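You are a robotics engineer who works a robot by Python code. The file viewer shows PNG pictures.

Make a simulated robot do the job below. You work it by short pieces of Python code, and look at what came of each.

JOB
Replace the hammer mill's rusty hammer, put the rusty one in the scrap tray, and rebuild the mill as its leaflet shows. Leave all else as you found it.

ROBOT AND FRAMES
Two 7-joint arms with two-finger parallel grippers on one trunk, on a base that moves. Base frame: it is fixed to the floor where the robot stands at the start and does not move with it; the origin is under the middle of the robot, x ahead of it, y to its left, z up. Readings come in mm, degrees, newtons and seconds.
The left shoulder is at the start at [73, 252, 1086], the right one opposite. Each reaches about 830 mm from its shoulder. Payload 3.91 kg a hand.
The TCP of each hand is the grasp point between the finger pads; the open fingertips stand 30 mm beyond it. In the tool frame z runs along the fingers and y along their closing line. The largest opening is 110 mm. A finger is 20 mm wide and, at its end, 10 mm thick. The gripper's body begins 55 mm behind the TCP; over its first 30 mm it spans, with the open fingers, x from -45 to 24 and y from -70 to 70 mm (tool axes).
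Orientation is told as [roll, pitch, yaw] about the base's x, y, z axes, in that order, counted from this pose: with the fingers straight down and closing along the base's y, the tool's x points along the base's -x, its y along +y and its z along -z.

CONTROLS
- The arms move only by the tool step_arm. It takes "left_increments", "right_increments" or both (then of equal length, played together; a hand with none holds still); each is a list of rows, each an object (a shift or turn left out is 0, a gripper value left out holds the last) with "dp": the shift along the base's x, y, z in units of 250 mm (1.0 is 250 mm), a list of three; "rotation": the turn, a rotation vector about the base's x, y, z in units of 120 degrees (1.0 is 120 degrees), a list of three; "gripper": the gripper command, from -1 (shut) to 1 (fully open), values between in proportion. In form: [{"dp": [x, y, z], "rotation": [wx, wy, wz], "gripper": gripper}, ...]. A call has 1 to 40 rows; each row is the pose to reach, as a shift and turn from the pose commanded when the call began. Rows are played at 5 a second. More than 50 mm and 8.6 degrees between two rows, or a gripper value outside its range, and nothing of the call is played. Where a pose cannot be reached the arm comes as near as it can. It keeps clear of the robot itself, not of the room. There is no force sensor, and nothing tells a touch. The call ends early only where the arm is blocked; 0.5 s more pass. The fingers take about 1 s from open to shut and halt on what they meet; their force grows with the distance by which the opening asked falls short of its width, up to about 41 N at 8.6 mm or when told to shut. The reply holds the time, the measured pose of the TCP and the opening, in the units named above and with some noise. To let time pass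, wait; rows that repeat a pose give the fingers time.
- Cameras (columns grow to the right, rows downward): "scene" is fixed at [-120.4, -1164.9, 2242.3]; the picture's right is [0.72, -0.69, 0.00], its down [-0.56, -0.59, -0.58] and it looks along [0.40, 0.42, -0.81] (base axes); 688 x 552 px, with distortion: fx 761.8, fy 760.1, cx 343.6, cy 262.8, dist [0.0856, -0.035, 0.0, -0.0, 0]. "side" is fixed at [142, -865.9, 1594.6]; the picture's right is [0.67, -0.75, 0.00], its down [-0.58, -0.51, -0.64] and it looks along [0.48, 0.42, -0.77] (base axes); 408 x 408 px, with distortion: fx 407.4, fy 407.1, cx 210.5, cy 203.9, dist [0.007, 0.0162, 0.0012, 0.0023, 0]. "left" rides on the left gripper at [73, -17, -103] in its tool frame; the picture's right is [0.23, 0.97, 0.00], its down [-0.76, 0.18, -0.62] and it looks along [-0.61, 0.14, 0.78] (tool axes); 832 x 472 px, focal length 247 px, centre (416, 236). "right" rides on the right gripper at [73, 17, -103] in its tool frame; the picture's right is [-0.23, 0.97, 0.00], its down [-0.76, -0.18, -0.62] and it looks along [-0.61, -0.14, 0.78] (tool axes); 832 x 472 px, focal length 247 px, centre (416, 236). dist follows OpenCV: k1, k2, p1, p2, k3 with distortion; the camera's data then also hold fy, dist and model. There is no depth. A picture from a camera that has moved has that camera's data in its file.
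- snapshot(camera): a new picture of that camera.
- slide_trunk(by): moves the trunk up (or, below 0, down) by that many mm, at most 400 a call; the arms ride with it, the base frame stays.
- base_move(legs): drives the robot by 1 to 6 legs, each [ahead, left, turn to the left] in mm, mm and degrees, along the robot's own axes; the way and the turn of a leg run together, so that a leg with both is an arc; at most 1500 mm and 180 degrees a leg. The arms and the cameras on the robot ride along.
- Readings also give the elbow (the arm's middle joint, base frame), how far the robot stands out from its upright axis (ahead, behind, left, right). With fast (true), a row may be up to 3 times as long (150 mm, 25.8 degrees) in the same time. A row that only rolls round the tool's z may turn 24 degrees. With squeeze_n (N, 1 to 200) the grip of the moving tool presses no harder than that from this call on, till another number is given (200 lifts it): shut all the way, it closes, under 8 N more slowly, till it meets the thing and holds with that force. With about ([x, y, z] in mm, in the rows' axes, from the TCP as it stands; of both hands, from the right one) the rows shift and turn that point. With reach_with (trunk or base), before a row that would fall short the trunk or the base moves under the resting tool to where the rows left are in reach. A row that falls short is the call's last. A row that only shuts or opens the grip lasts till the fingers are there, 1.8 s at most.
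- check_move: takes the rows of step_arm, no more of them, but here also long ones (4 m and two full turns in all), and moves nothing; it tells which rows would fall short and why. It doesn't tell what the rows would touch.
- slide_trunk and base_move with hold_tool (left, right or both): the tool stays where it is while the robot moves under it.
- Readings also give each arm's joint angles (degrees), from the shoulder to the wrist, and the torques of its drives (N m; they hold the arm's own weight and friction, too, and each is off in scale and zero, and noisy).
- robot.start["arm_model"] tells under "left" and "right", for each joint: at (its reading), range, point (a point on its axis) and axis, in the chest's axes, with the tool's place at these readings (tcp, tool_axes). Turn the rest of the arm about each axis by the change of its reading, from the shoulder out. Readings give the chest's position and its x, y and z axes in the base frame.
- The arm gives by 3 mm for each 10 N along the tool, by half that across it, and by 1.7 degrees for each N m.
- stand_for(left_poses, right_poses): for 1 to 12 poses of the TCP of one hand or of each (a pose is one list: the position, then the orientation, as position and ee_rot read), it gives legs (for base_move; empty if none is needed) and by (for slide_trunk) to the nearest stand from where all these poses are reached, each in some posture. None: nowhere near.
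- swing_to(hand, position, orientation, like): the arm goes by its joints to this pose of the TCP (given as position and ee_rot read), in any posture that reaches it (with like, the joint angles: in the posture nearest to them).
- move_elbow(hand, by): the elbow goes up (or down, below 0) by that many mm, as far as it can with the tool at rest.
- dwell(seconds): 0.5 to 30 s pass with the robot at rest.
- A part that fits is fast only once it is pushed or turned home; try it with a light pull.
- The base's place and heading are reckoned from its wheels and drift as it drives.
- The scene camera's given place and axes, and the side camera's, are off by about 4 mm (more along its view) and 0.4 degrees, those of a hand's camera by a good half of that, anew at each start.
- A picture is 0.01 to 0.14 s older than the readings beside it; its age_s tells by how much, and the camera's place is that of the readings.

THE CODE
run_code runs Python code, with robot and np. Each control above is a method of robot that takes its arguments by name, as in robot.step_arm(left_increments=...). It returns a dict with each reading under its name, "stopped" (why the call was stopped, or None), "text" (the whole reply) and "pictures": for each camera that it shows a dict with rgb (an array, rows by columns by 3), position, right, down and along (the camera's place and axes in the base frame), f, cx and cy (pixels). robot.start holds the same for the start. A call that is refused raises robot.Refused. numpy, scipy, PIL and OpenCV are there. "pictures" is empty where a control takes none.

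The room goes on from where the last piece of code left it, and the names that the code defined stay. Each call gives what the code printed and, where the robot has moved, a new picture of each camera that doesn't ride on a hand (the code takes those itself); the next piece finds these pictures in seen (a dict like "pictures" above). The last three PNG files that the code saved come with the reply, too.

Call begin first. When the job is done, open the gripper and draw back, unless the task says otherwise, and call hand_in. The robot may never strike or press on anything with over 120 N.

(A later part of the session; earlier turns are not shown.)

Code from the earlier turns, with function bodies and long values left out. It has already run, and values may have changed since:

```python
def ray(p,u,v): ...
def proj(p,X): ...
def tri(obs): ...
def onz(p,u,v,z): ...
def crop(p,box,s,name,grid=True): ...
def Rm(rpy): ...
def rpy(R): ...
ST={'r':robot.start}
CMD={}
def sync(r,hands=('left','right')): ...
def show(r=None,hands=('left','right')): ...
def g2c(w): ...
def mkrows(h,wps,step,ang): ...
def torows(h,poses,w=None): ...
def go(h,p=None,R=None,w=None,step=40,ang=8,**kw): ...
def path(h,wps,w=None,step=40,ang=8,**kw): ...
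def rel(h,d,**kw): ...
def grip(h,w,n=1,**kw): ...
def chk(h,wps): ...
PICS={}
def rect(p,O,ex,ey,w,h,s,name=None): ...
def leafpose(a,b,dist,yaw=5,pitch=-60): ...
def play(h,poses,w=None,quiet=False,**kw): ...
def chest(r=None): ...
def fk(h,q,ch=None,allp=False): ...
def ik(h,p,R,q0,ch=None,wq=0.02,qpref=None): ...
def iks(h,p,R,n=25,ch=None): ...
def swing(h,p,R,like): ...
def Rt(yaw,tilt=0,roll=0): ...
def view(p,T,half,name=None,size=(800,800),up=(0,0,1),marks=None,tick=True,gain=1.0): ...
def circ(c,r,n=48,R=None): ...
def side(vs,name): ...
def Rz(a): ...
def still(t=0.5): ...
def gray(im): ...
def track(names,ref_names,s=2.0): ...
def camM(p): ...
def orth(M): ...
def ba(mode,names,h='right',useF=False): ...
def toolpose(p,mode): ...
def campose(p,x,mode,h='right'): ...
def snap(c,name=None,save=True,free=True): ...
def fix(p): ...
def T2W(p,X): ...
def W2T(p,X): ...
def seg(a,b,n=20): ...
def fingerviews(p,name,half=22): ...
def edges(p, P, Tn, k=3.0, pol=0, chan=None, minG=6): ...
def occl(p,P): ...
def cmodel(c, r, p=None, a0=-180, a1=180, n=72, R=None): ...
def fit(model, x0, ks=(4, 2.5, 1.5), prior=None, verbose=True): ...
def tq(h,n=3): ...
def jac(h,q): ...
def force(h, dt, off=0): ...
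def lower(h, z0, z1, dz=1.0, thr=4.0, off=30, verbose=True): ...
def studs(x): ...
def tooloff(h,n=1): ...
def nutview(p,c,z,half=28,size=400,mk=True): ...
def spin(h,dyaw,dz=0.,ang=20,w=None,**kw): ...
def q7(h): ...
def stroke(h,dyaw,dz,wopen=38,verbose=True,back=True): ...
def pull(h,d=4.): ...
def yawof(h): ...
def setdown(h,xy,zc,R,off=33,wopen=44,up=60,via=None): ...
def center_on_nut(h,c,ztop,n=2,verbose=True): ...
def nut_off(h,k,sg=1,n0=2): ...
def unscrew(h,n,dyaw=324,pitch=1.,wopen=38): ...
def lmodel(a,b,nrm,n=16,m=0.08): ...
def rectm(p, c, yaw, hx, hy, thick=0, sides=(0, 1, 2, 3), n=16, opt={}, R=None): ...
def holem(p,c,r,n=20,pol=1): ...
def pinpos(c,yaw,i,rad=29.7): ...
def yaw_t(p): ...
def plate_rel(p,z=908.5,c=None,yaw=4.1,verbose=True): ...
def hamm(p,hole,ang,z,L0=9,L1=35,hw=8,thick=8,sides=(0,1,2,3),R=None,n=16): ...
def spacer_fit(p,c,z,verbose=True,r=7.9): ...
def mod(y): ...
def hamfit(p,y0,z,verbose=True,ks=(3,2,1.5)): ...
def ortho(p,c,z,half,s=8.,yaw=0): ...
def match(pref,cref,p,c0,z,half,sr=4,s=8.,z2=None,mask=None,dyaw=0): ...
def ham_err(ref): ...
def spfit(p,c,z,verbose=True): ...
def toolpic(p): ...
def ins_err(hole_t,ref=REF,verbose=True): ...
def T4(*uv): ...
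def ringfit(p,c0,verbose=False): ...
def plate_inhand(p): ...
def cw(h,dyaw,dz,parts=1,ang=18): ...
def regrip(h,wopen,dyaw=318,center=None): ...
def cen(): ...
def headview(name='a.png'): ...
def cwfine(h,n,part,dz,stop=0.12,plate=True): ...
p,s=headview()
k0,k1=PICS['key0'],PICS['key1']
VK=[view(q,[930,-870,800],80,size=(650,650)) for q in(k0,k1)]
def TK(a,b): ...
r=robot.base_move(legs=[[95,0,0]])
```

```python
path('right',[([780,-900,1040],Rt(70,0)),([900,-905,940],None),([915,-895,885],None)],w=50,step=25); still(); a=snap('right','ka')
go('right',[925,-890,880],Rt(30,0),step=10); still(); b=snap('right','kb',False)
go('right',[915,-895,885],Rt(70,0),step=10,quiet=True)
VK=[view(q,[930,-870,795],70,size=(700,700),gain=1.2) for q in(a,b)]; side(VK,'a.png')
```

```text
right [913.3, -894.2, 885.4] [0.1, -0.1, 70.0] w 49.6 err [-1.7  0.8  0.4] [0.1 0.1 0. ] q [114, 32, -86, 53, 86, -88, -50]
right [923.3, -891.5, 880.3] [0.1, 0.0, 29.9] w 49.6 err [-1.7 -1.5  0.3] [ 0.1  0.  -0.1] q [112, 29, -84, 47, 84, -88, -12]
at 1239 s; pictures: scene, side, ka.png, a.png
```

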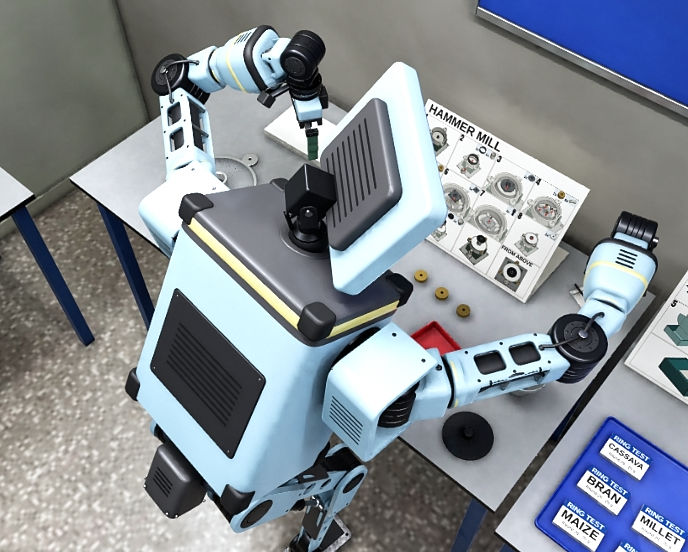

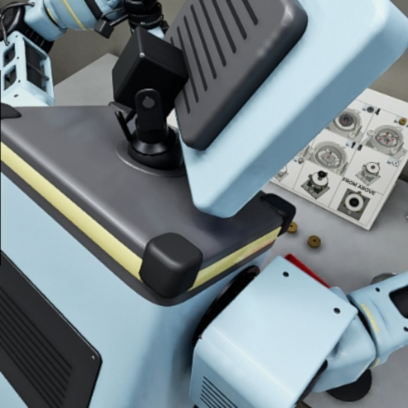

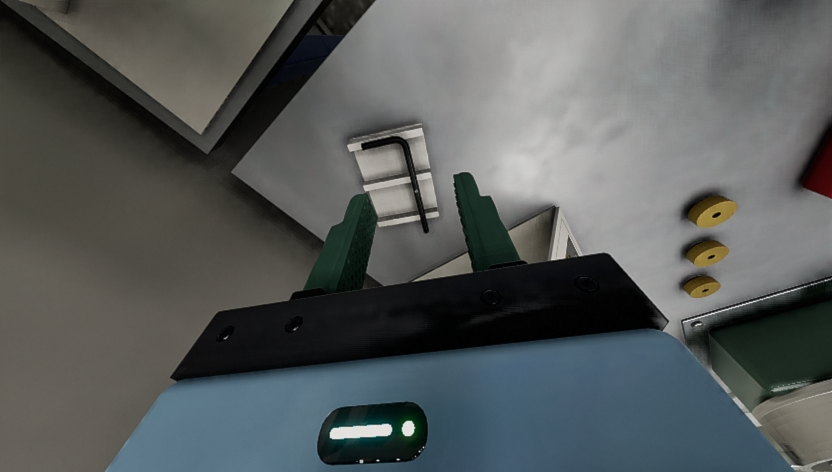

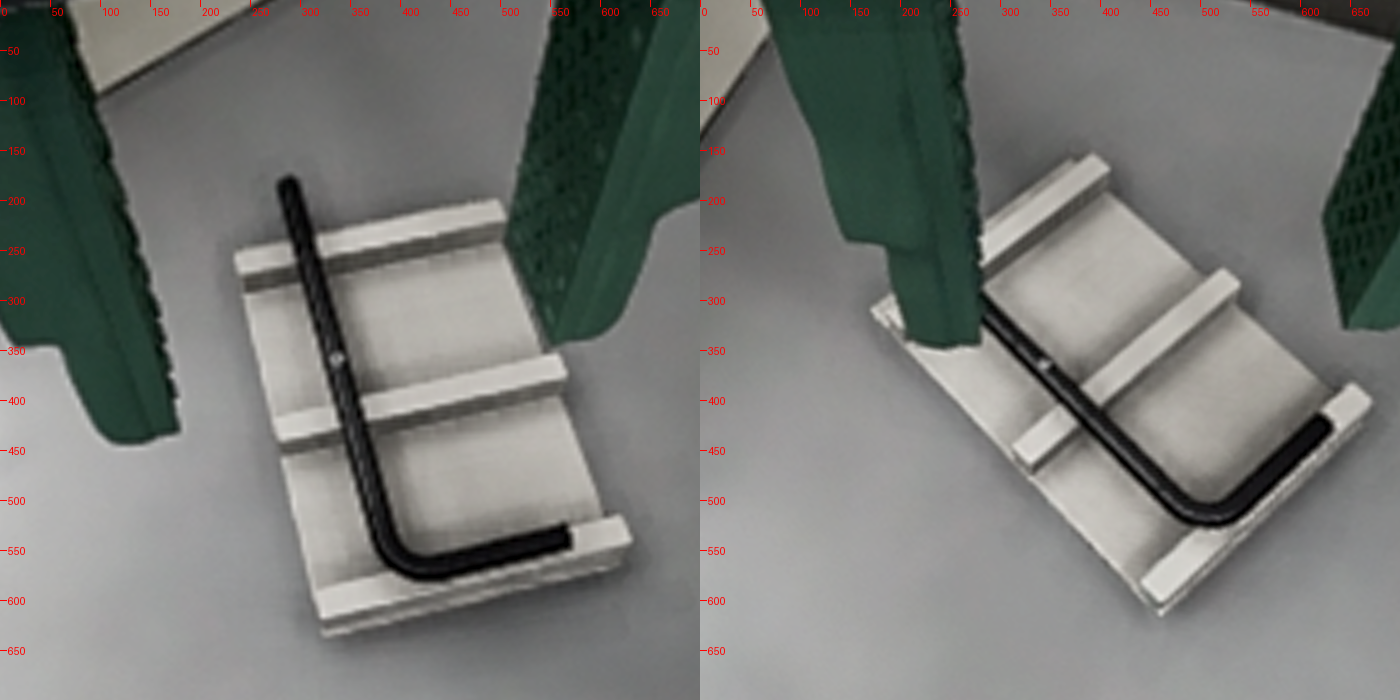

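```python
VK=[view(q,[930,-870,795],70,size=(700,700)) for q in(a,b)]
print('mark',TK((337,358),(346,366))); print('tipB',TK((570,535),(628,421)))
print('rib3',TK((321,621),(457,603)),TK((631,541),(671,401)),TK((622,512),(652,382)))
print('rib2',TK((282,443),(328,467)),TK((566,376),(541,286)),TK((557,351),(524,267)))
print('rib1',TK((500,199),(395,154)),TK((507,221),(411,170)))
print('base',TK((324,636),(459,617)))
for z in(795,):
    print('A',onz(VK[0],288,181,z),'mid',onz(VK[0],337,358,z),'low',onz(VK[0],381,520,z),'short',onz(VK[0],450,563,z),onz(VK[0],570,537,z))
    print('rib1',onz(VK[0],236,252,792.5),onz(VK[0],240,276,792.5),'rib2',onz(VK[0],276,417,792.5),onz(VK[0],282,443,792.5))
print('leaflet foot',onz(a,556,206,780),onz(a,412,281,780))
```

```text
mark (array([ 925.9, -871.3,  797.3]), [[-0.7, 1.3], [0.1, -1.5]])
tipB (array([ 940.9, -924.8,  795.4]), [[-0.3, 0.6], [0.0, -0.6]])
rib3 (array([ 896. , -909.9,  786.3]), [[0.1, -0.1], [-0.0, 0.1]]) (array([ 951.3, -931.3,  790.4]), [[-0.4, 0.8], [0.0, -0.8]]) (array([ 953. , -926.3,  791.7]), [[-0.8, 1.6], [0.1, -1.7]])
rib2 (array([ 909.3, -875.7,  785.5]), [[-0.9, 1.5], [0.1, -1.7]]) (array([ 963.2, -898.1,  791.5]), [[-0.4, 0.9], [0.0, -0.9]]) (array([ 964.4, -893.3,  793.8]), [[-0.3, 0.6], [0.0, -0.6]])
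rib1 (array([ 979.9, -855.8,  791.2]), [[-0.4, 0.9], [0.0, -1.0]]) (array([ 978.3, -860.6,  790. ]), [[-0.1, 0.3], [0.0, -0.3]])
base (array([ 895.5, -911.2,  780.2]), [[-0.7, 1.2], [0.1, -1.3]])
A [ 942.8 -827.5  795. ] mid [ 926.8 -870.   795. ] low [ 914.4 -902.7  795. ] short [ 919.9 -916.4  795. ] [ 940.9 -924.9  795. ]
rib1 [ 924.3 -835.4  792.5] [ 921.8 -841.   792.5] rib2 [ 910.3 -873.   792.5] [ 908.3 -878.3  792.5]
leaflet foot [ 825.8 -775.6  780. ] [1003.9 -759.8  780. ]
at 1239 s; pictures: none, as the robot has not moved
```

```python
KG=np.array([930.3,-860.7])
go('right',[KG[0]+1,KG[1]-4,865],Rt(69.3,0),w=26,step=10); 
spin('right',50,quiet=True); still(); a=snap('right','kc',False)
spin('right',-100,quiet=True); still(); b=snap('right','kd',False)
spin('right',50,quiet=True); still(); c_=snap('right','ke',False)
def keymod(p,y,s0=-30,s1=45,r=2.75):
    u=Rz(y[2])[:,0]; n=Rz(y[2])[:,1]; c=np.array([KG[0],KG[1],y[1]])+n*y[0]; out=[]
    v=c-p['position']; w=np.cross(u,v); w/=np.linalg.norm(w)
    for sg in(1,-1): out.append((p,*lmodel(c-u*s0+sg*w*r,c-u*s1+sg*w*r,sg*w,30,0),dict(pol=1)))
    return out
y=fit(lambda y:sum([keymod(p,y,r=y[3]) for p in(a,b,c_)],[]),[0,795,69.3,2.75],ks=(5,3,1.5)); KY=y
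VK=[view(q,[928,-868,793],55,size=(460,500),gain=1.2,marks=[m[1] for m in keymod(q,y,r=y[3])]) for q in(a,b,c_)]; side(VK,'a.png')
```

```text
right [929.9, -866.0, 865.1] [0.1, -0.3, 69.1] w 25.7 err [-1.4 -1.3  0.1] [ 0.3 -0.  -0.2] q [112, 26, -86, 45, 85, -86, -51]
[  0.75 793.47  69.31   2.61] [(29, 0.08), (27, 0.03), (23, 0.06), (21, 0.3), (30, 0.04), (30, 0.16)]
at 1245 s; pictures: scene, side, a.png
```

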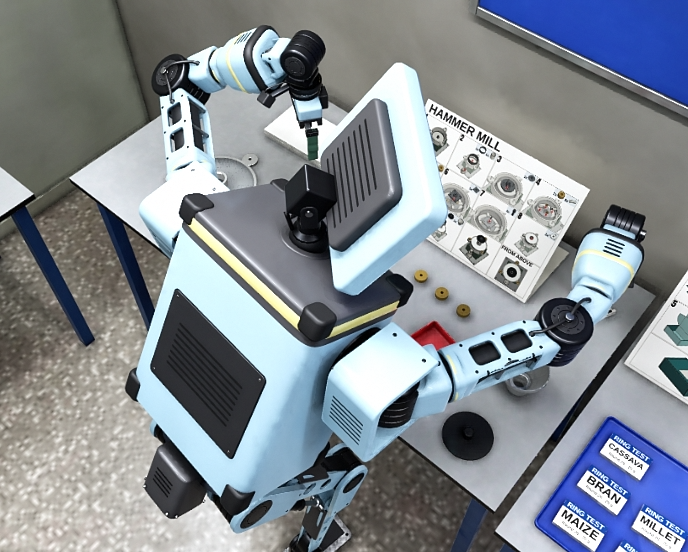

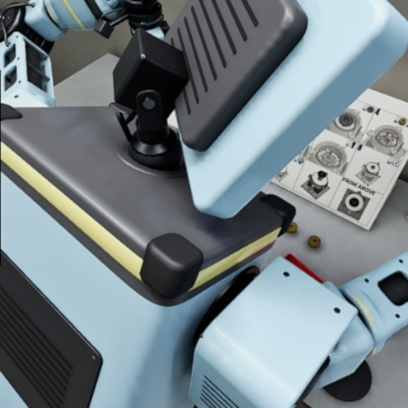

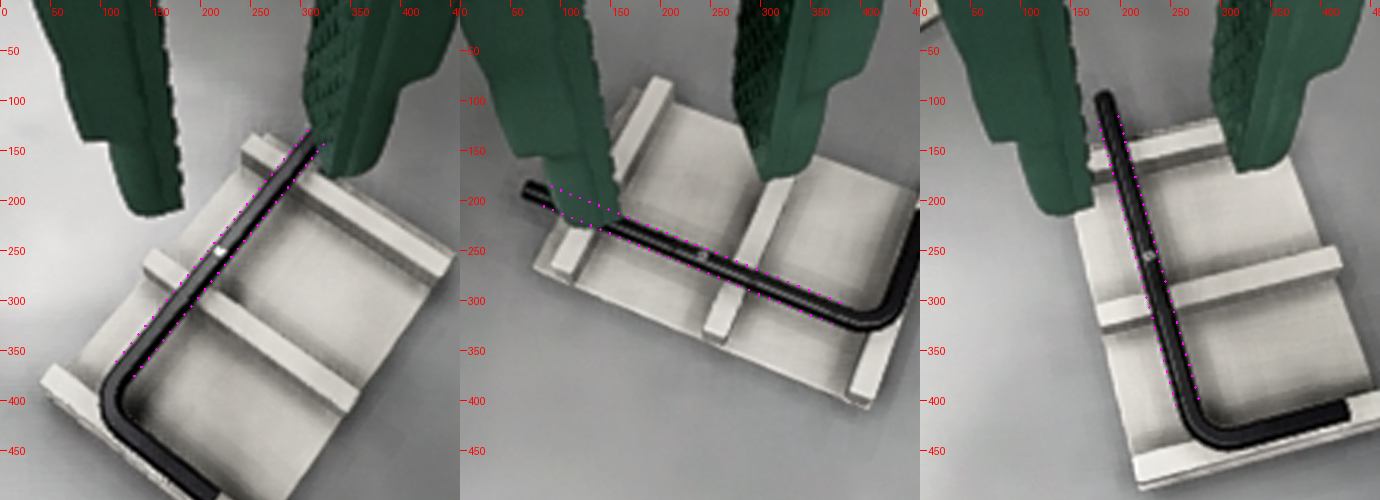

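```python
u=Rz(69.3)[:,0]; KG=KG+0.75*Rz(69.3)[:2,1]
for nm,uv in dict(rib1near=(230,156),rib2far=(260,278),tipA=(184,92),short=(330,434)).items():
    X=onz(VK[2],*uv,791 if 'rib' in nm else 793.5); print(nm,round((X[:2]-KG)@u[:2],1))
go('right',[KG[0]+1,KG[1]+.7,835],w=20,step=6,quiet=True)
for i in range(3):
    still(); p=snap('right',save=False); y=fit(lambda y:keymod(p,[y[0],793.5,y[1]],s0=-20,s1=40,r=2.6),[0,69.3],ks=(3,2,1.5),verbose=False)
    e=KG+y[0]*Rz(69.3)[:2,1]-p['t'][:2]; print(y.round(2),e.round(1),p['t'].round(1),round(yaw_t(p),1))
    if np.linalg.norm(e)<0.8: break
    rel('right',[e[0]*.7,e[1]*.7,0],quiet=True)
zz,F=lower('right',826,817,dz=1.5,thr=3); p=snap('right','kf',False); print(p['t'])
view(toolpic(p),[5,0,23],60,'a.png',size=(700,700),gain=1.3,up=(0,0,-1));
```

```text
rib1near 18.3
rib2far -15.7
tipA 38.3
short -55.3
[ 0.11 69.31] [0.6 1.2] [ 928.9 -861.6  835.5] 69.2
[-0.34 69.26] [ 0.2 -0.7] [ 929.7 -859.8  835.8] 69.1
(824.5, 824.7, [-0.1, -0.1, 0.4])
(823.0, 824.6, [-0.0, 0.1, 0.2])
(821.5, 822.4, [-0.1, -0.1, 0.3])
(820.0, 820.8, [-0.2, -0.1, 0.6])
(818.5, 818.6, [-0.3, -0.1, 0.8])
(817, 816.3, [-0.0, 0.0, 0.2])
[ 929.75993114 -860.15062109  816.908938  ]
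at 1257 s; pictures: scene, side, a.png
```

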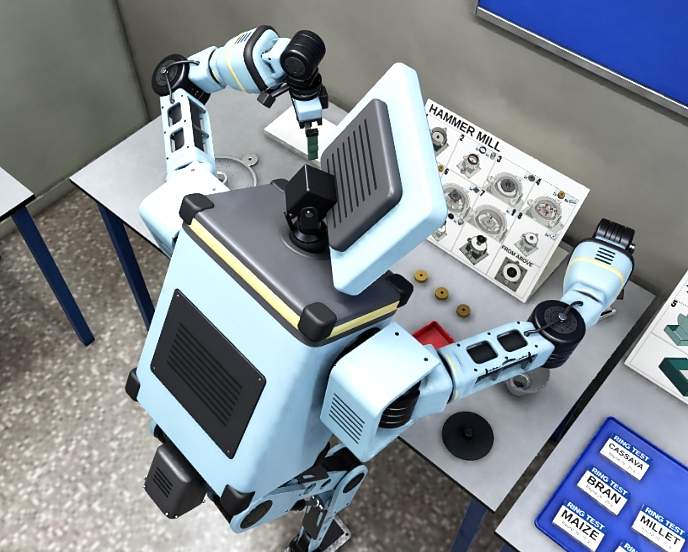

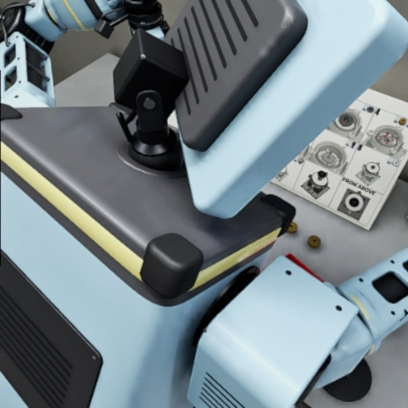

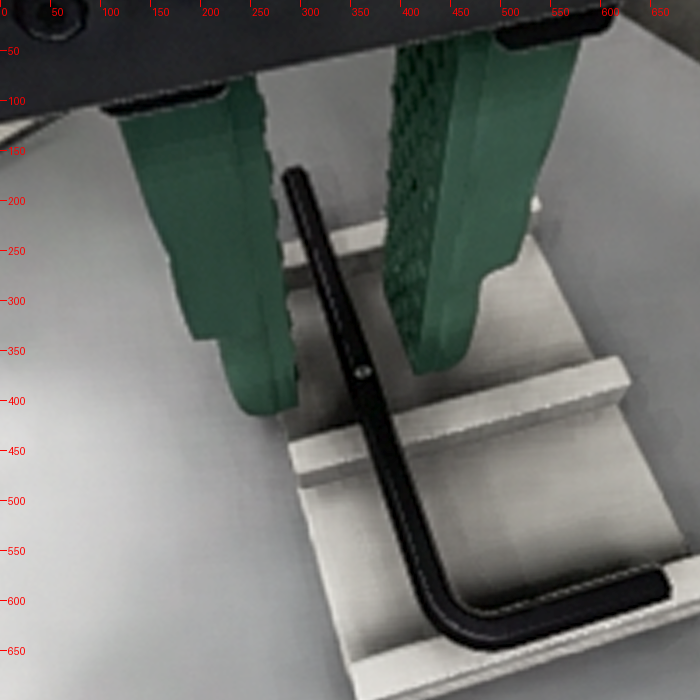

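```python
KEY0=(CMD['right'][0].copy(),CMD['right'][1].copy())
grip('right',0,squeeze_n=25); still(); a=snap('right','kg',False)
rel('right',[0,0,8],step=2,quiet=True); rel('right',[0,0,22],step=6); still(); b=snap('right','kh',False)
side([view(toolpic(q),[12,-5,23],60,size=(650,700),gain=1.3,up=(0,0,-1)) for q in(a,b)],'a.png')
```

```text
right [930.0, -859.9, 816.3] [0.0, 0.0, 69.1] w 4.7 err [-1.  -1.  -0.7] [ 0.   0.  -0.2] q [108, 23, -86, 41, 84, -82, -52]
right [930.1, -858.1, 848.2] [0.0, -0.1, 69.1] w 4.7 err [-0.9  0.8  1.2] [ 0.1 -0.  -0.2] q [110, 24, -85, 43, 84, -85, -51]
at 1262 s; pictures: scene, side, a.png
```

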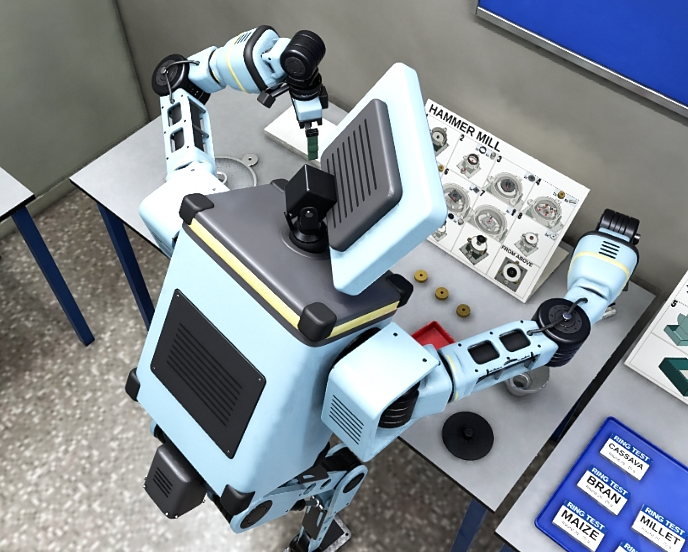

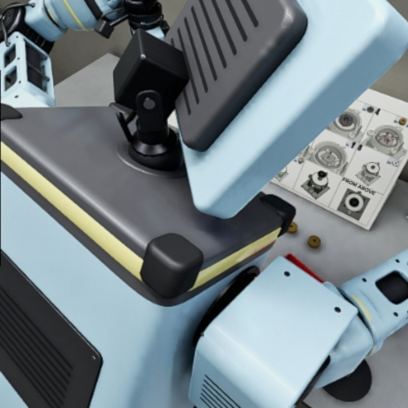

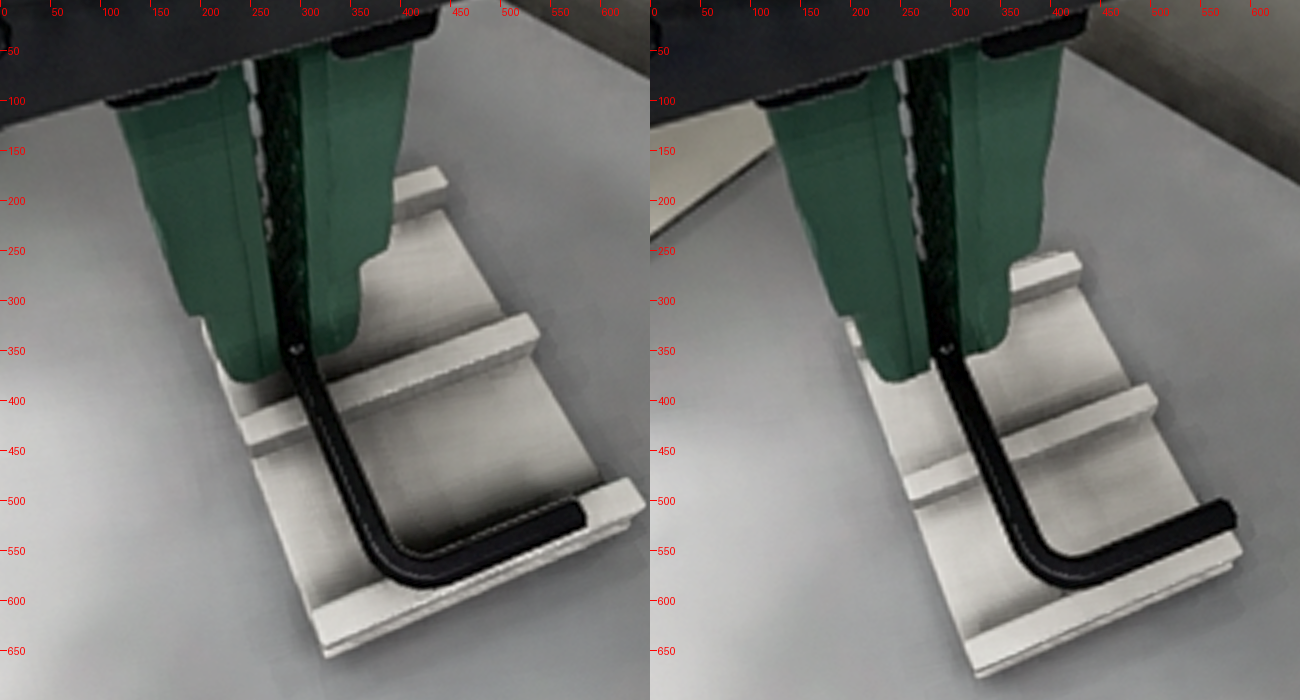

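```python
path('right',[([920,-890,930],None),([780,-900,1040],None),([680,-830,1060],None)],step=25,quiet=True)
r=robot.base_move(legs=[[-95,0,0]]); sync(r); print(r['stopped'],r['robot x, y, heading'])
r=robot.slide_trunk(by=70); sync(r); print(r['stopped'],r['chest position'])
r=robot.base_move(legs=[[0,215,0]]); sync(r); print(r['stopped'],r['robot x, y, heading'],r['chest position']); show()
def Rhand(zdir_yaw): return Rt(zdir_yaw-180,-90)
RH=Rhand(70); print(RH.round(2))
q=np.array(ST['r']['right_joint angles'])
for p,R in(([540,-640,1050],Rt(0,0)),([540,-640,1050],Rt(-60,0)),([540,-640,1050],Rt(-100,-20)),([530,-620,1030],Rt(-110,-55)),([510,-590,1000],RH)):
    q,e=ik('right',np.array(p,float),R,q); print(q.round(),round(e,1),fk('right',q,None,True)[2][3].round())
print(ik('left',np.array([518,-568,1065.]),Rt(-20,0),ST['r']['left_joint angles']))
```

```text
None [158.8, -560.5, -0.6]
None [186.8, -562.1, 1198.5]
None [161.6, -344.7, -0.8] [189.7, -346.2, 1198.7]
left [542.0, -53.2, 1173.0] [0.1, 0.1, -30.3] w 109.8 q [115.5, 61.2, -62.9, 119.7, 108.8, -115.6, 33.8]
right [585.3, -614.4, 1131.0] [-0.1, -0.1, 69.2] w 4.7 q [105.1, 51.1, -59.3, 113.3, 97.6, -115.5, -6.9]
[[ 0.    0.94  0.34]
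 [ 0.   -0.34  0.94]
 [ 1.   -0.   -0.  ]]
[  95.   63.  -63.  127.   93. -105.   61.] 0.0 [ 372. -886. 1159.]
[  96.   63.  -63.  127.   93. -105.  121.] 0.0 [ 372. -886. 1161.]
[ 91.  75. -61. 127. 102. -84. 150.] 0.0 [ 311. -914. 1168.]
[ 83.  92. -73. 130. 126. -39. 125.] 0.0 [ 222. -932. 1190.]
[ -3.  57.   5. 125. 142. -45.  91.] 0.0 [ 157. -878. 1015.]
(array([122.06455541, -23.        , -89.90873758,  68.14911032, 101.3258978 , -89.30776898,  71.87000742]), np.float64(3.1891962269115273))
at 1271 s; pictures: scene, side
```

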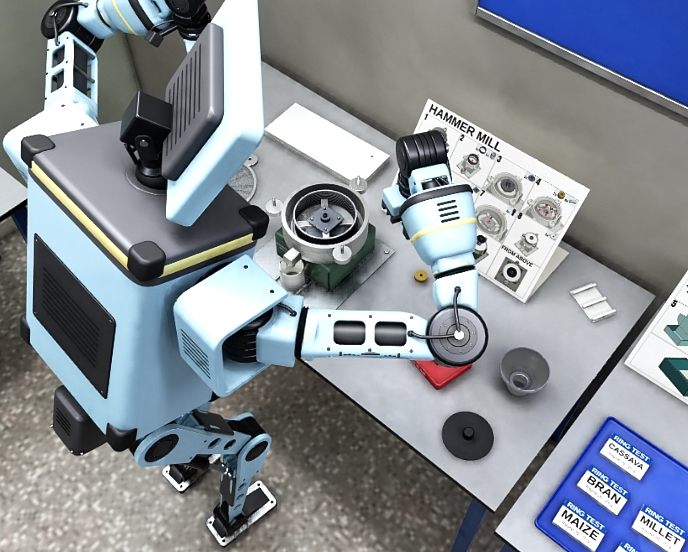

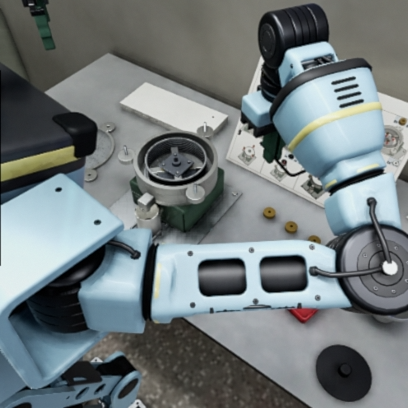

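```python
for K in([540,-500,1040],[580,-510,1040],[520,-470,1040],[560,-470,1040]):
  for zy in(70,90):
    K=np.array(K,float); RH=Rhand(zy); pr=K-RH[:,2]*23.4
    q=np.array(ST['r']['right_joint angles']); 
    for p,R in((pr+[20,-60,40],Rt(0,0)),(pr+[20,-60,40],Rt(-60,0)),(pr+[20,-60,40],Rt(zy-170,-20)),(pr+[10,-30,20],Rt(zy-180,-55)),(pr,RH)): q,e=ik('right',p,R,q)
    ql,el=ik('left',K+[0,0,60],Rt(zy-90,0),ST['r']['left_joint angles'])
    print(K,zy,q.round(),round(e,1),fk('right',q,None,True)[2][3].round(),ql.round(),round(el,1))
K=np.array([560,-490,1040.]); RH=Rhand(90); pr=K-RH[:,2]*23.4
HW=[([580,-600,1080],Rt(0,0)),([580,-590,1080],Rt(-55,-10)),([570,-570,1070],Rt(-85,-35)),([565,-540,1055],Rt(-90,-65)),(pr,RH)]
chk('right',HW);
```

```text
[ 540. -500. 1040.] 70 [ 16.  57. -11. 131. 129. -32. 109.] 0.0 [ 215. -875. 1005.] [ 117.  -12.  -79.   79.   94. -101.   73.] 0.0
[ 540. -500. 1040.] 90 [ 44.  64. -38. 117. 153. -50.  90.] 0.0 [ 288. -891. 1052.] [ 117.  -12.  -79.   79.   95. -100.   93.] 0.0
[ 580. -510. 1040.] 70 [ 25.  56. -16. 124. 130. -36. 109.] 0.0 [ 245. -869.  999.] [ 117.  -15.  -80.   68.   93. -100.   65.] 0.0
[ 580. -510. 1040.] 90 [ 45.  56. -32. 108. 146. -58.  98.] 0.0 [ 307. -867. 1021.] [ 117.  -15.  -80.   68.   93. -100.   85.] 0.0
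[ 520. -470. 1040.] 70 [ 16.  57. -16. 136. 120. -27. 115.] 0.0 [ 216. -871.  999.] [ 116.   -7.  -78.   90.   96. -101.   79.] 0.0
[ 520. -470. 1040.] 90 [ 41.  61. -36. 123. 146. -45.  95.] 0.0 [ 284. -883. 1035.] [ 117.   -7.  -79.   90.   96. -100.   99.] 0.0
[ 560. -470. 1040.] 70 [ 26.  53. -20. 130. 119. -30. 117.] 0.0 [ 249. -859.  987.] [ 116.   -7.  -79.   82.   94. -101.   71.] 0.0
[ 560. -470. 1040.] 90 [ 42.  52. -31. 115. 138. -52. 103.] 0.0 [ 306. -854. 1001.] [ 116.   -7.  -79.   82.   94. -101.   91.] 0.0
every row is in reach
at 1271 s; pictures: scene, side
```

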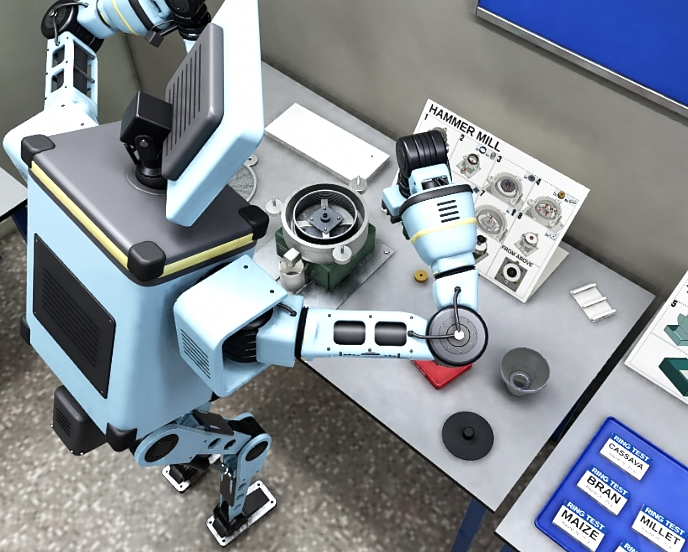

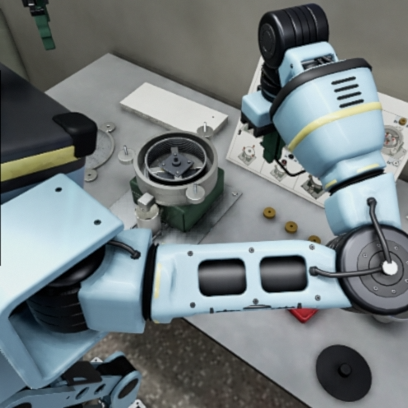

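```python
path('right',HW,step=25,ang=6); still(); p=snap('right','ki',False)
path('left',[([550,-250,1190],Rt(-10,0)),([554,-490,1160],Rt(0,0))],w=24,step=25); still(); a=snap('left','kj')
view(toolpic(p),[12,-5,23],60,'b.png',size=(650,700),gain=1.3,up=(0,0,-1))
kp=T2W(p,[[-38.3,0,23.4],[10,0,23.4],[45,0,23.4],[55.3,-10,23.4],[55.3,-32,23.4]]); print(kp.round(1),rpy(a['Rt']).round(2),p['Rt'].round(3))
view(a,kp[2],55,'a.png',size=(700,700),gain=1.5,marks=[k for k in kp]);
```

```text
right [562.1, -513.5, 1039.1] [-129.8, 89.5, 139.9] w 4.7 err [ 2.1 -0.1 -0.9] [ 0.3  0.4 -0.3] q [56, 64, -51, 114, 158, -48, 87]
left [553.7, -488.3, 1160.8] [0.1, -0.1, -0.1] w 24.3 err [-0.3  1.7  0.8] [ 0.1 -0.1 -0.1] q [132, -10, -88, 74, 111, -94, 86]
[[ 561.6 -489.7 1000.7]
 [ 561.9 -489.8 1049. ]
 [ 562.1 -489.8 1084. ]
 [ 552.2 -489.8 1094.4]
 [ 530.2 -489.8 1094.5]] [ 0.06 -0.07 -0.12] [[ 0.006  1.     0.003]
 [-0.001 -0.003  1.   ]
 [ 1.    -0.006  0.001]]
at 1284 s; pictures: scene, side, kj.png, b.png, a.png
```

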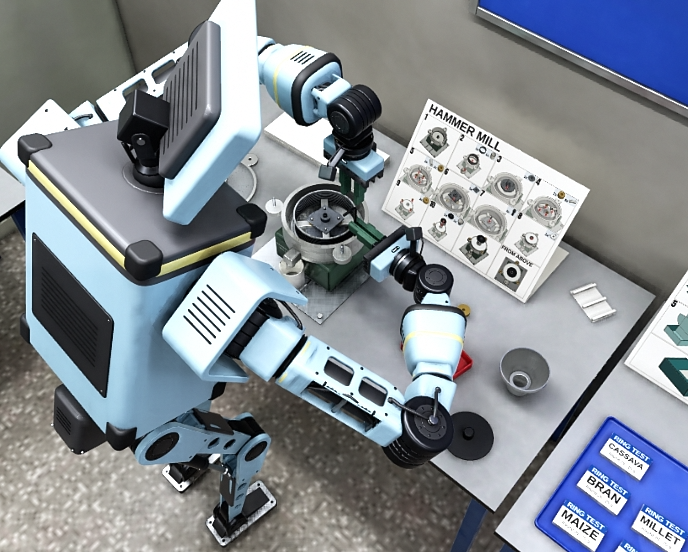

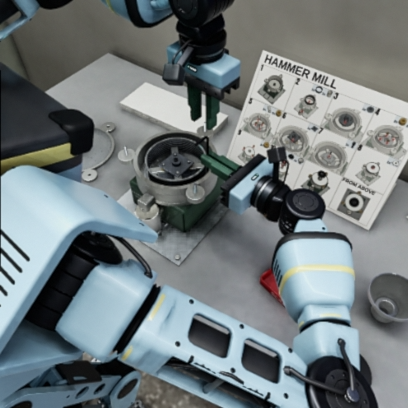

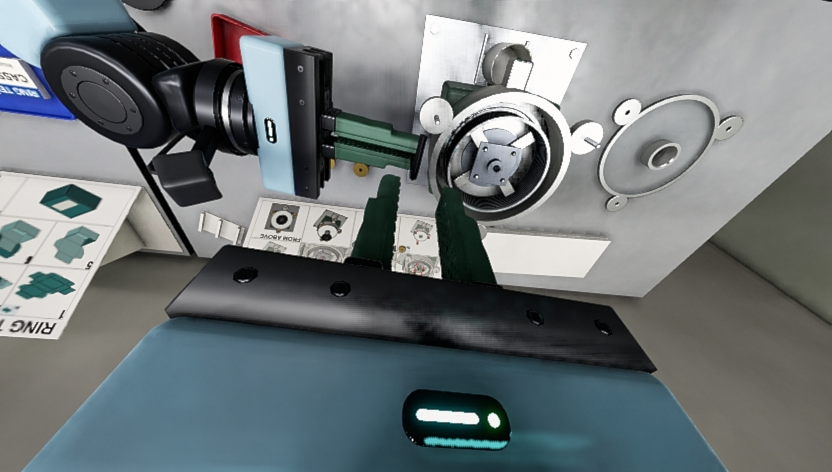

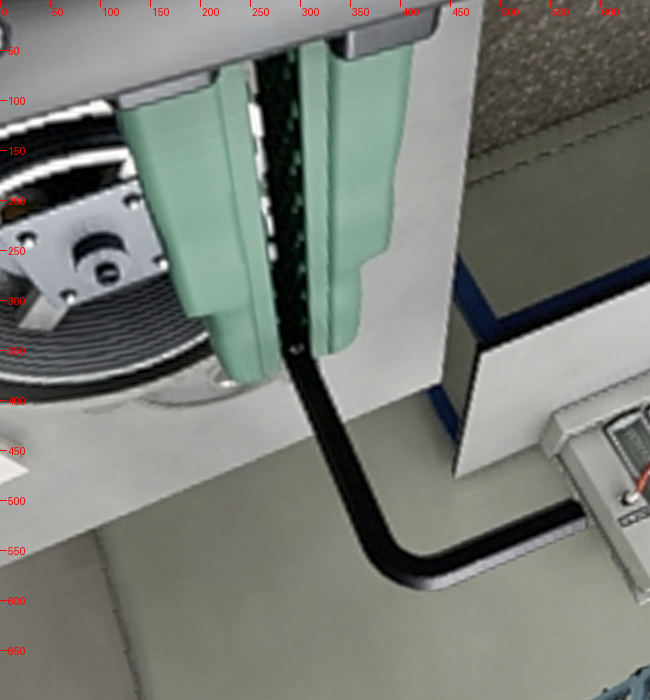

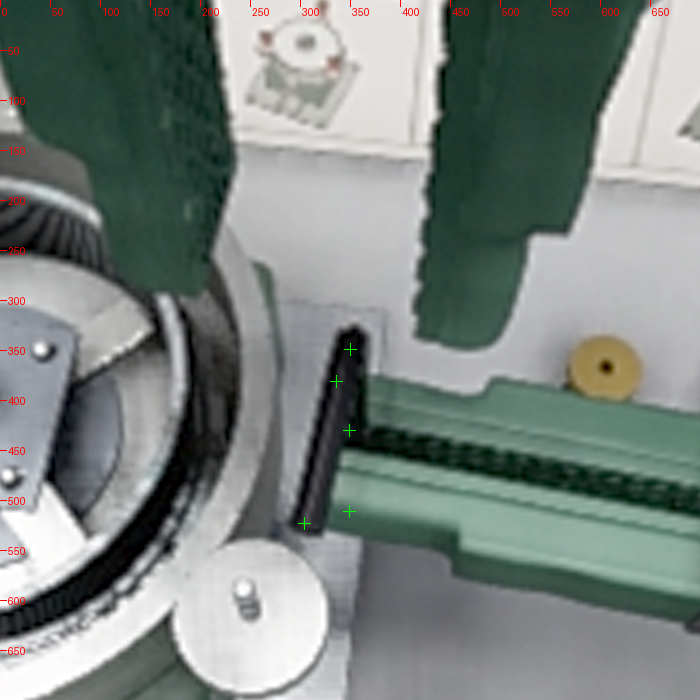

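```python
go('left',[556.3,-491.6,1130],step=8,quiet=True); go('left',[556.3,-491.6,1100.5],step=5); still()
a=snap('left','kk',False); p=snap('right','kl',False); kp=T2W(p,[[-38.3,0,23.4],[10,0,23.4],[45,0,23.4],[55.3,-10,23.4],[55.3,-32,23.4]]); print(W2T(a,kp).round(1))
side([view(a,kp[2],40,size=(600,650),gain=1.6,marks=[k for k in kp]),view(p,kp[2],50,size=(600,650),gain=1.5,marks=[k for k in kp])],'a.png')
```

```text
left [556.4, -488.3, 1100.2] [0.0, -0.1, -0.1] w 24.3 err [ 0.1  3.3 -0.3] [-0.  -0.1 -0.1] q [126, -10, -92, 78, 107, -89, 88]
[[-4.5 -0.3 99.7]
 [-4.8 -0.3 51.4]
 [-5.  -0.2 16.4]
 [ 5.  -0.2  6. ]
 [27.  -0.3  5.9]]
at 1288 s; pictures: scene, side, a.png
```

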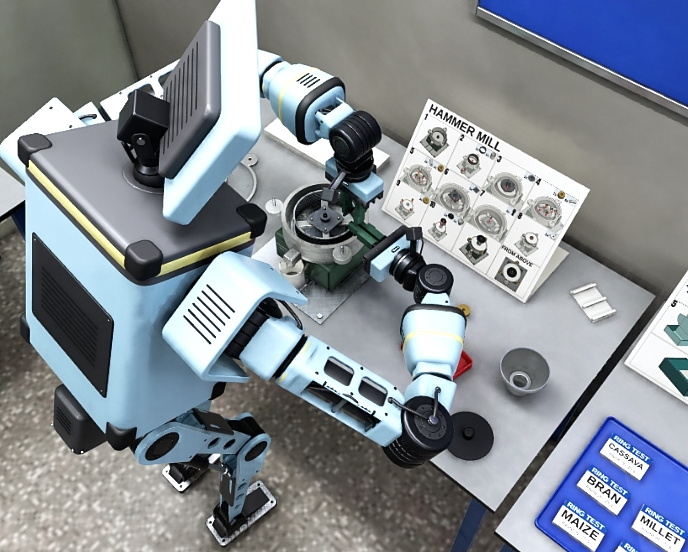

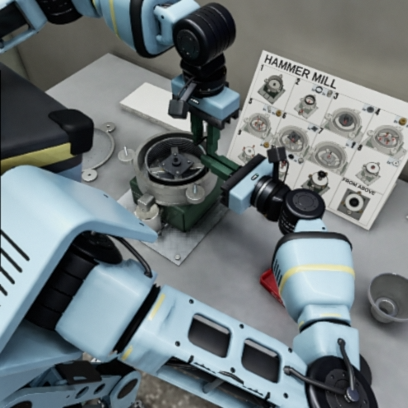

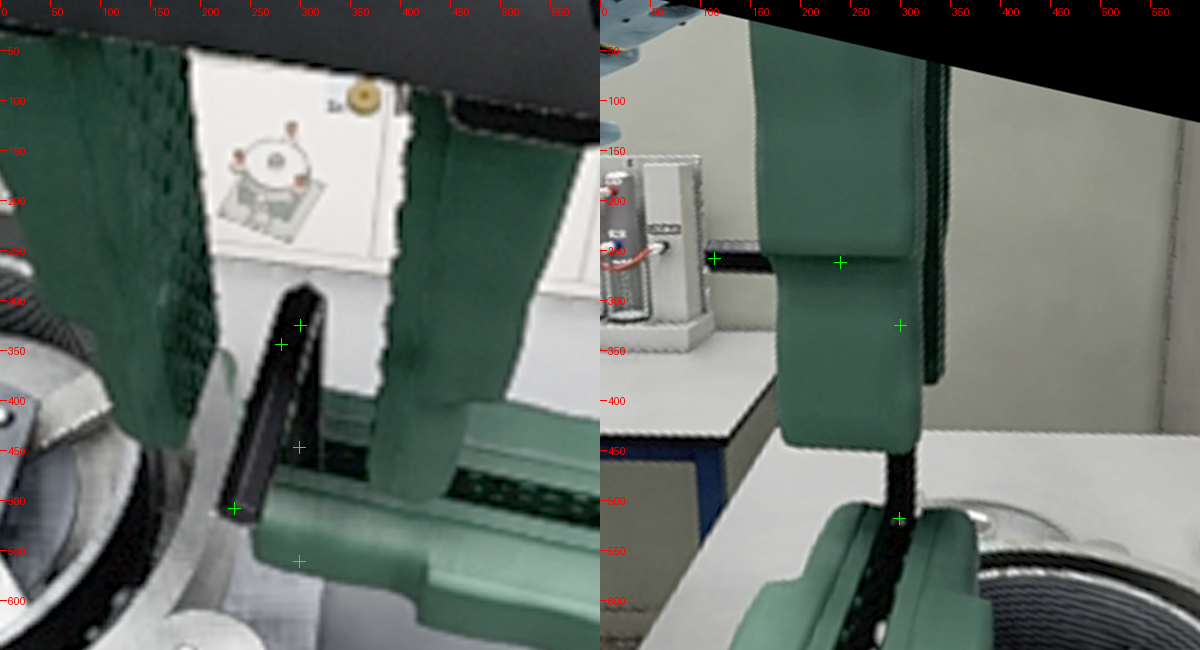

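```python
rel('left',[0,-0.8,0],quiet=True)
grip('left',0,squeeze_n=200); still(); HOV={h:(CMD[h][0].copy(),CMD[h][1].copy()) for h in CMD}; snap('left','km',False); snap('right','kn',False)
grip('right',24); rel('right',[0,-60,0],step=10,quiet=True); still(); a=snap('left','ko',False); p=snap('right','kp',False)
tip=T2W(a,[-4.6,0,99.7])[0]
side([view(toolpic(a),[0,0,60],35,size=(600,750),gain=1.6,up=(0,0,-1),marks=[[-4.6,0,99.7]]),view(p,tip+[0,0,40],55,size=(600,750),gain=1.3,marks=[tip,T2W(a,[-5,0,35])[0]])],'a.png')
```

```text
left [557.3, -489.4, 1100.2] [0.0, -0.1, -0.1] w 4.5 err [ 1.   3.  -0.3] [-0.  -0.1 -0.1] q [126, -10, -92, 78, 107, -89, 88]
right [561.3, -513.4, 1039.9] [-76.9, 89.9, -167.0] w 23.6 err [ 1.3  0.  -0.1] [-0.   0.1 -0.1] q [55, 63, -51, 113, 157, -48, 87]
at 1292 s; pictures: scene, side, a.png
```

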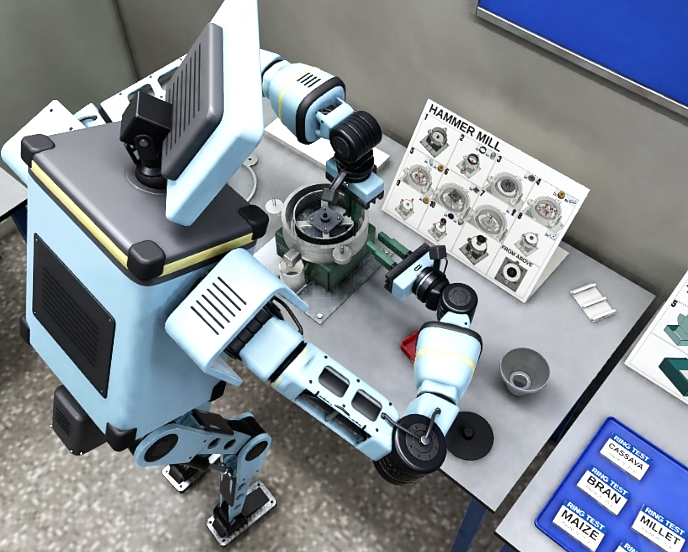

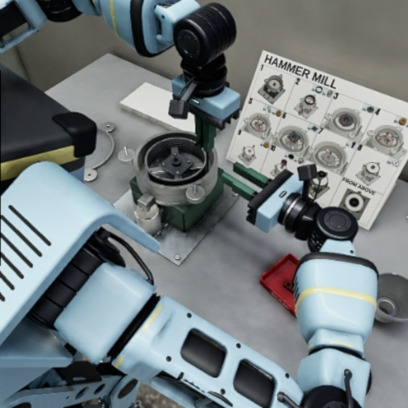

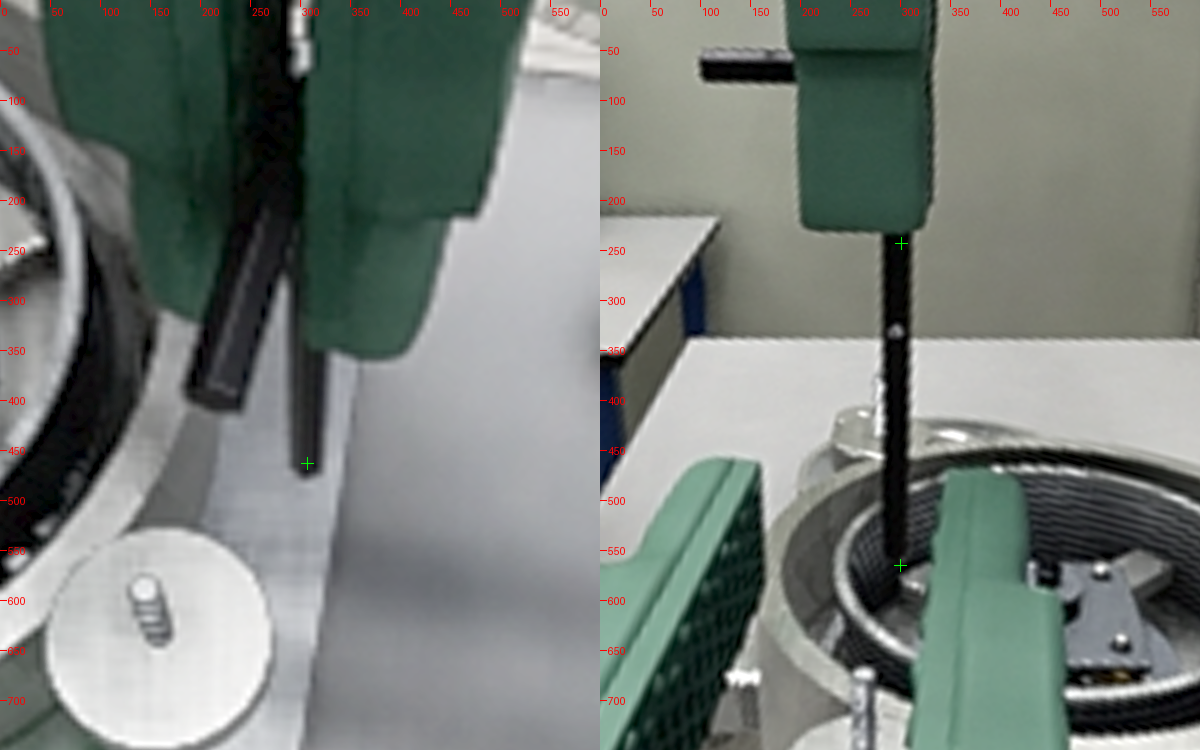

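```python
KT=np.array([-4.4,0,99.7])
go('left',[594,-362,1100],step=20,quiet=True)
go('left',[594,-362,1045],step=10,quiet=True)
go('right',[590,-560,1020],w=110,step=15,quiet=True); go('right',[585,-485,1000],step=15); still()
a=snap('left','kq',False); p=snap('right','kr',False)
VA=view(a,[598,-362,925],50,size=(600,600),gain=1.4); VP=view(p,[598,-362,925],50,size=(600,600),gain=1.4); side([VA,VP],'a.png')
```

```text
right [586.3, -484.1, 1000.4] [-156.3, 89.8, 113.8] w 110.2 err [1.3 0.9 0.4] [0.2 0.1 0.1] q [46, 48, -38, 106, 139, -54, 96]
at 1299 s; pictures: scene, side, a.png
```

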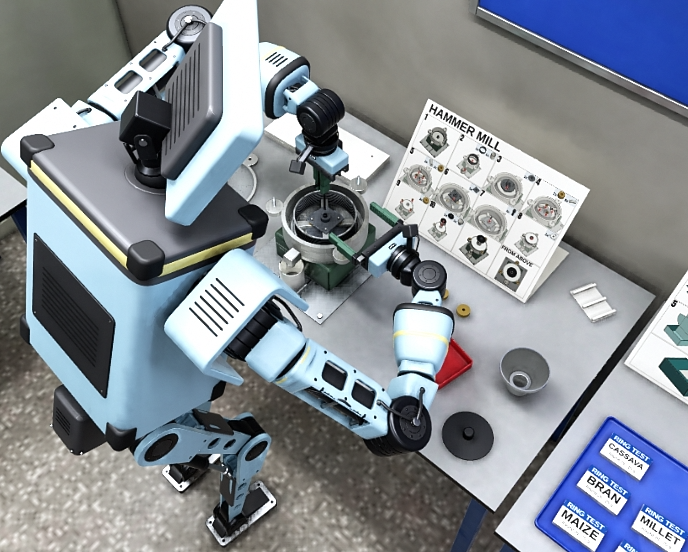

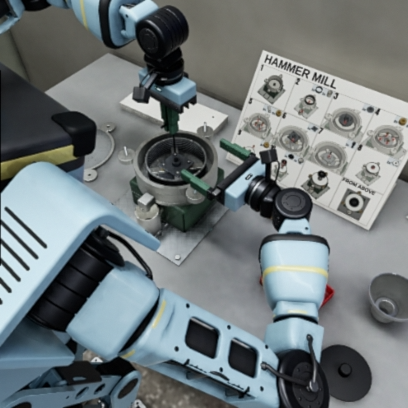

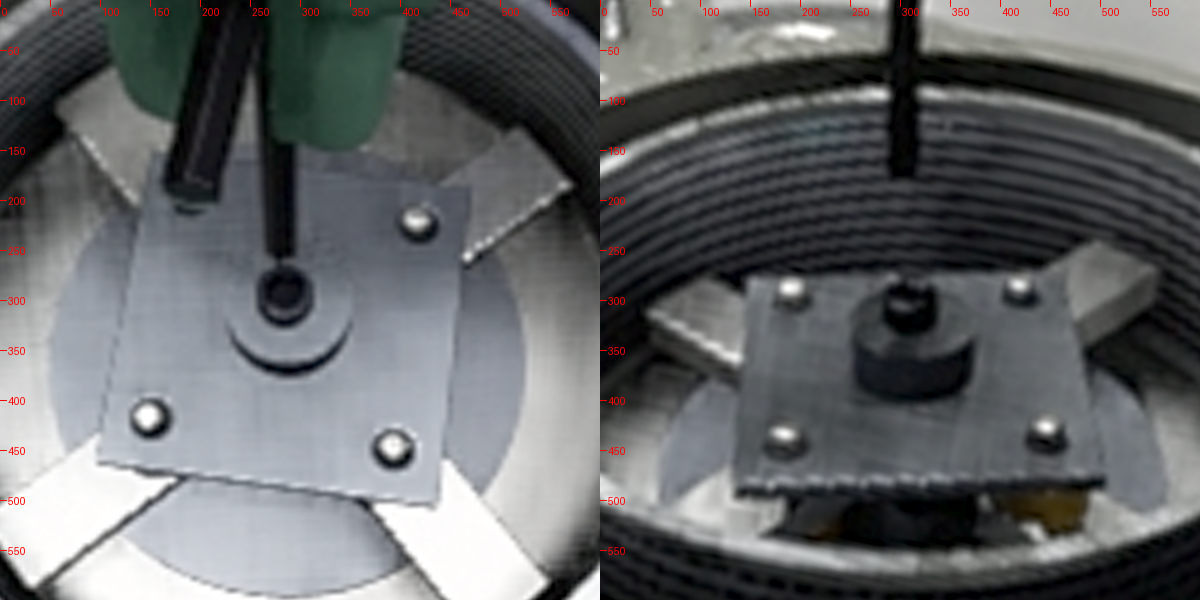

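```python
H,e=tri([(VA,285,292),(VP,310,289)]); Tp,e2=tri([(VA,281,250),(VP,304,174)]); print(H,e,Tp,e2,W2T(a,Tp).round(1))
d=H-Tp; rel('left',[d[0],d[1],d[2]+3.5],step=4); still()
def keyviews():
    a=snap('left',save=False); p=snap('right',save=False)
    VA=view(a,H+[0,0,3],16,size=(600,600),gain=1.8); VP=view(p,H+[0,0,3],16,size=(600,600),gain=2.0); side([VA,VP],'a.png'); return VA,VP
VA,VP=keyviews()
```

```text
[ 599.2 -359.2  925.2] [[-0.1, -2.3], [-2.1, 0.9]] [ 598.2 -359.   947.1] [[-0.1, -2.6], [-2.2, 1.0]] [[-3.7 -0.2 97.2]]
left [596.0, -358.0, 1025.7] [0.0, -0.1, -0.1] w 4.4 err [ 1.   4.2 -0.9] [-0.  -0.1 -0.1] q [122, 12, -99, 98, 100, -82, 84]
at 1301 s; pictures: scene, side, a.png
```

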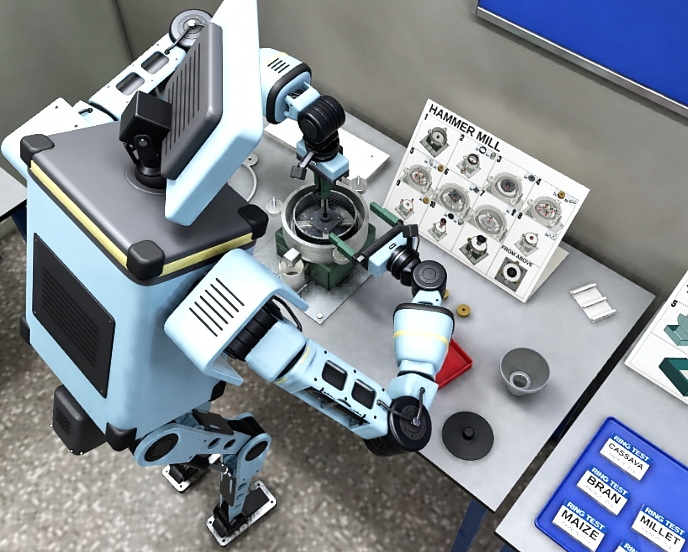

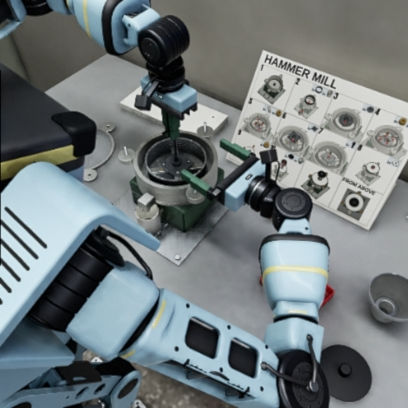

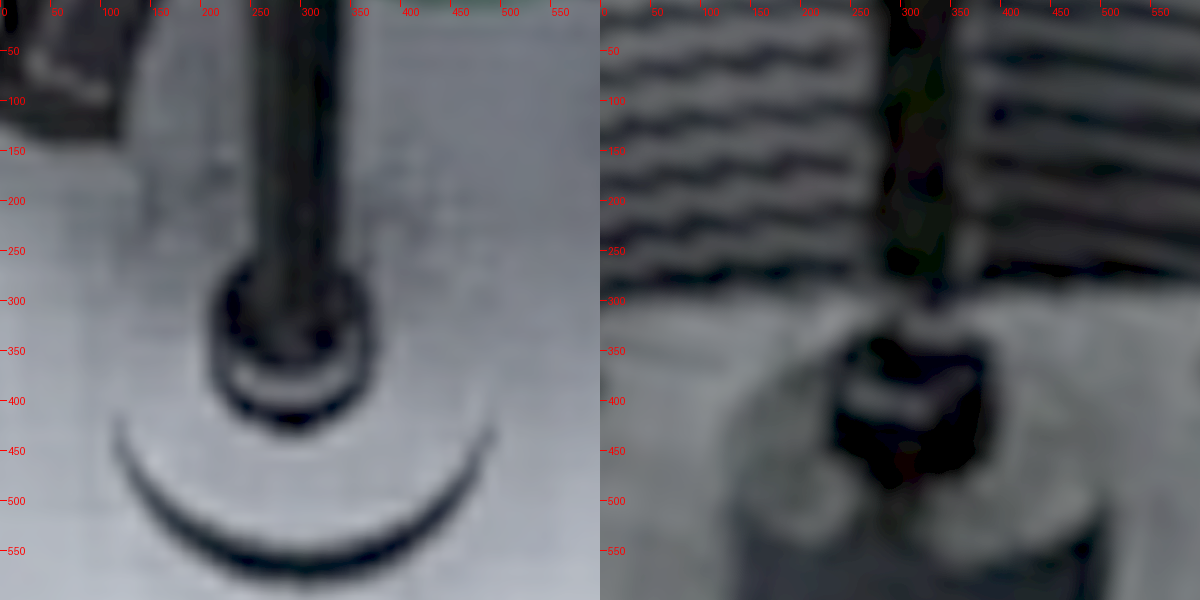

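```python
KT=np.array([-3.9,-0.2,97.5])
rel('left',[-0.25,0.25,0],quiet=True)
zz,F=lower('left',CMD['left'][0][2]-0.5,1015,dz=0.8,thr=3.5,off=97)
VA,VP=keyviews(); print(VA['src']['t'])
```

```text
(np.float64(1025.3), 1025.1, [-0.0, 0.1, -0.2])
(np.float64(1024.5), 1025.3, [0.1, 0.2, -0.1])
(np.float64(1023.7), 1022.3, [0.0, 0.2, 0.2])
(np.float64(1022.9), 1022.8, [0.1, 0.1, -0.1])
(np.float64(1022.1), 1022.8, [0.1, 0.1, -0.2])
(np.float64(1021.3), 1021.0, [0.1, 0.3, 0.1])
(np.float64(1020.5), 1020.2, [0.6, 0.8, 1.1])
(np.float64(1019.7), 1020.2, [1.0, 1.3, 2.5])
(np.float64(1018.9), 1020.0, [1.0, 1.9, 4.4])
[ 594.83136865 -359.43684174 1020.76678299]
at 1311 s; pictures: scene, side, a.png
```

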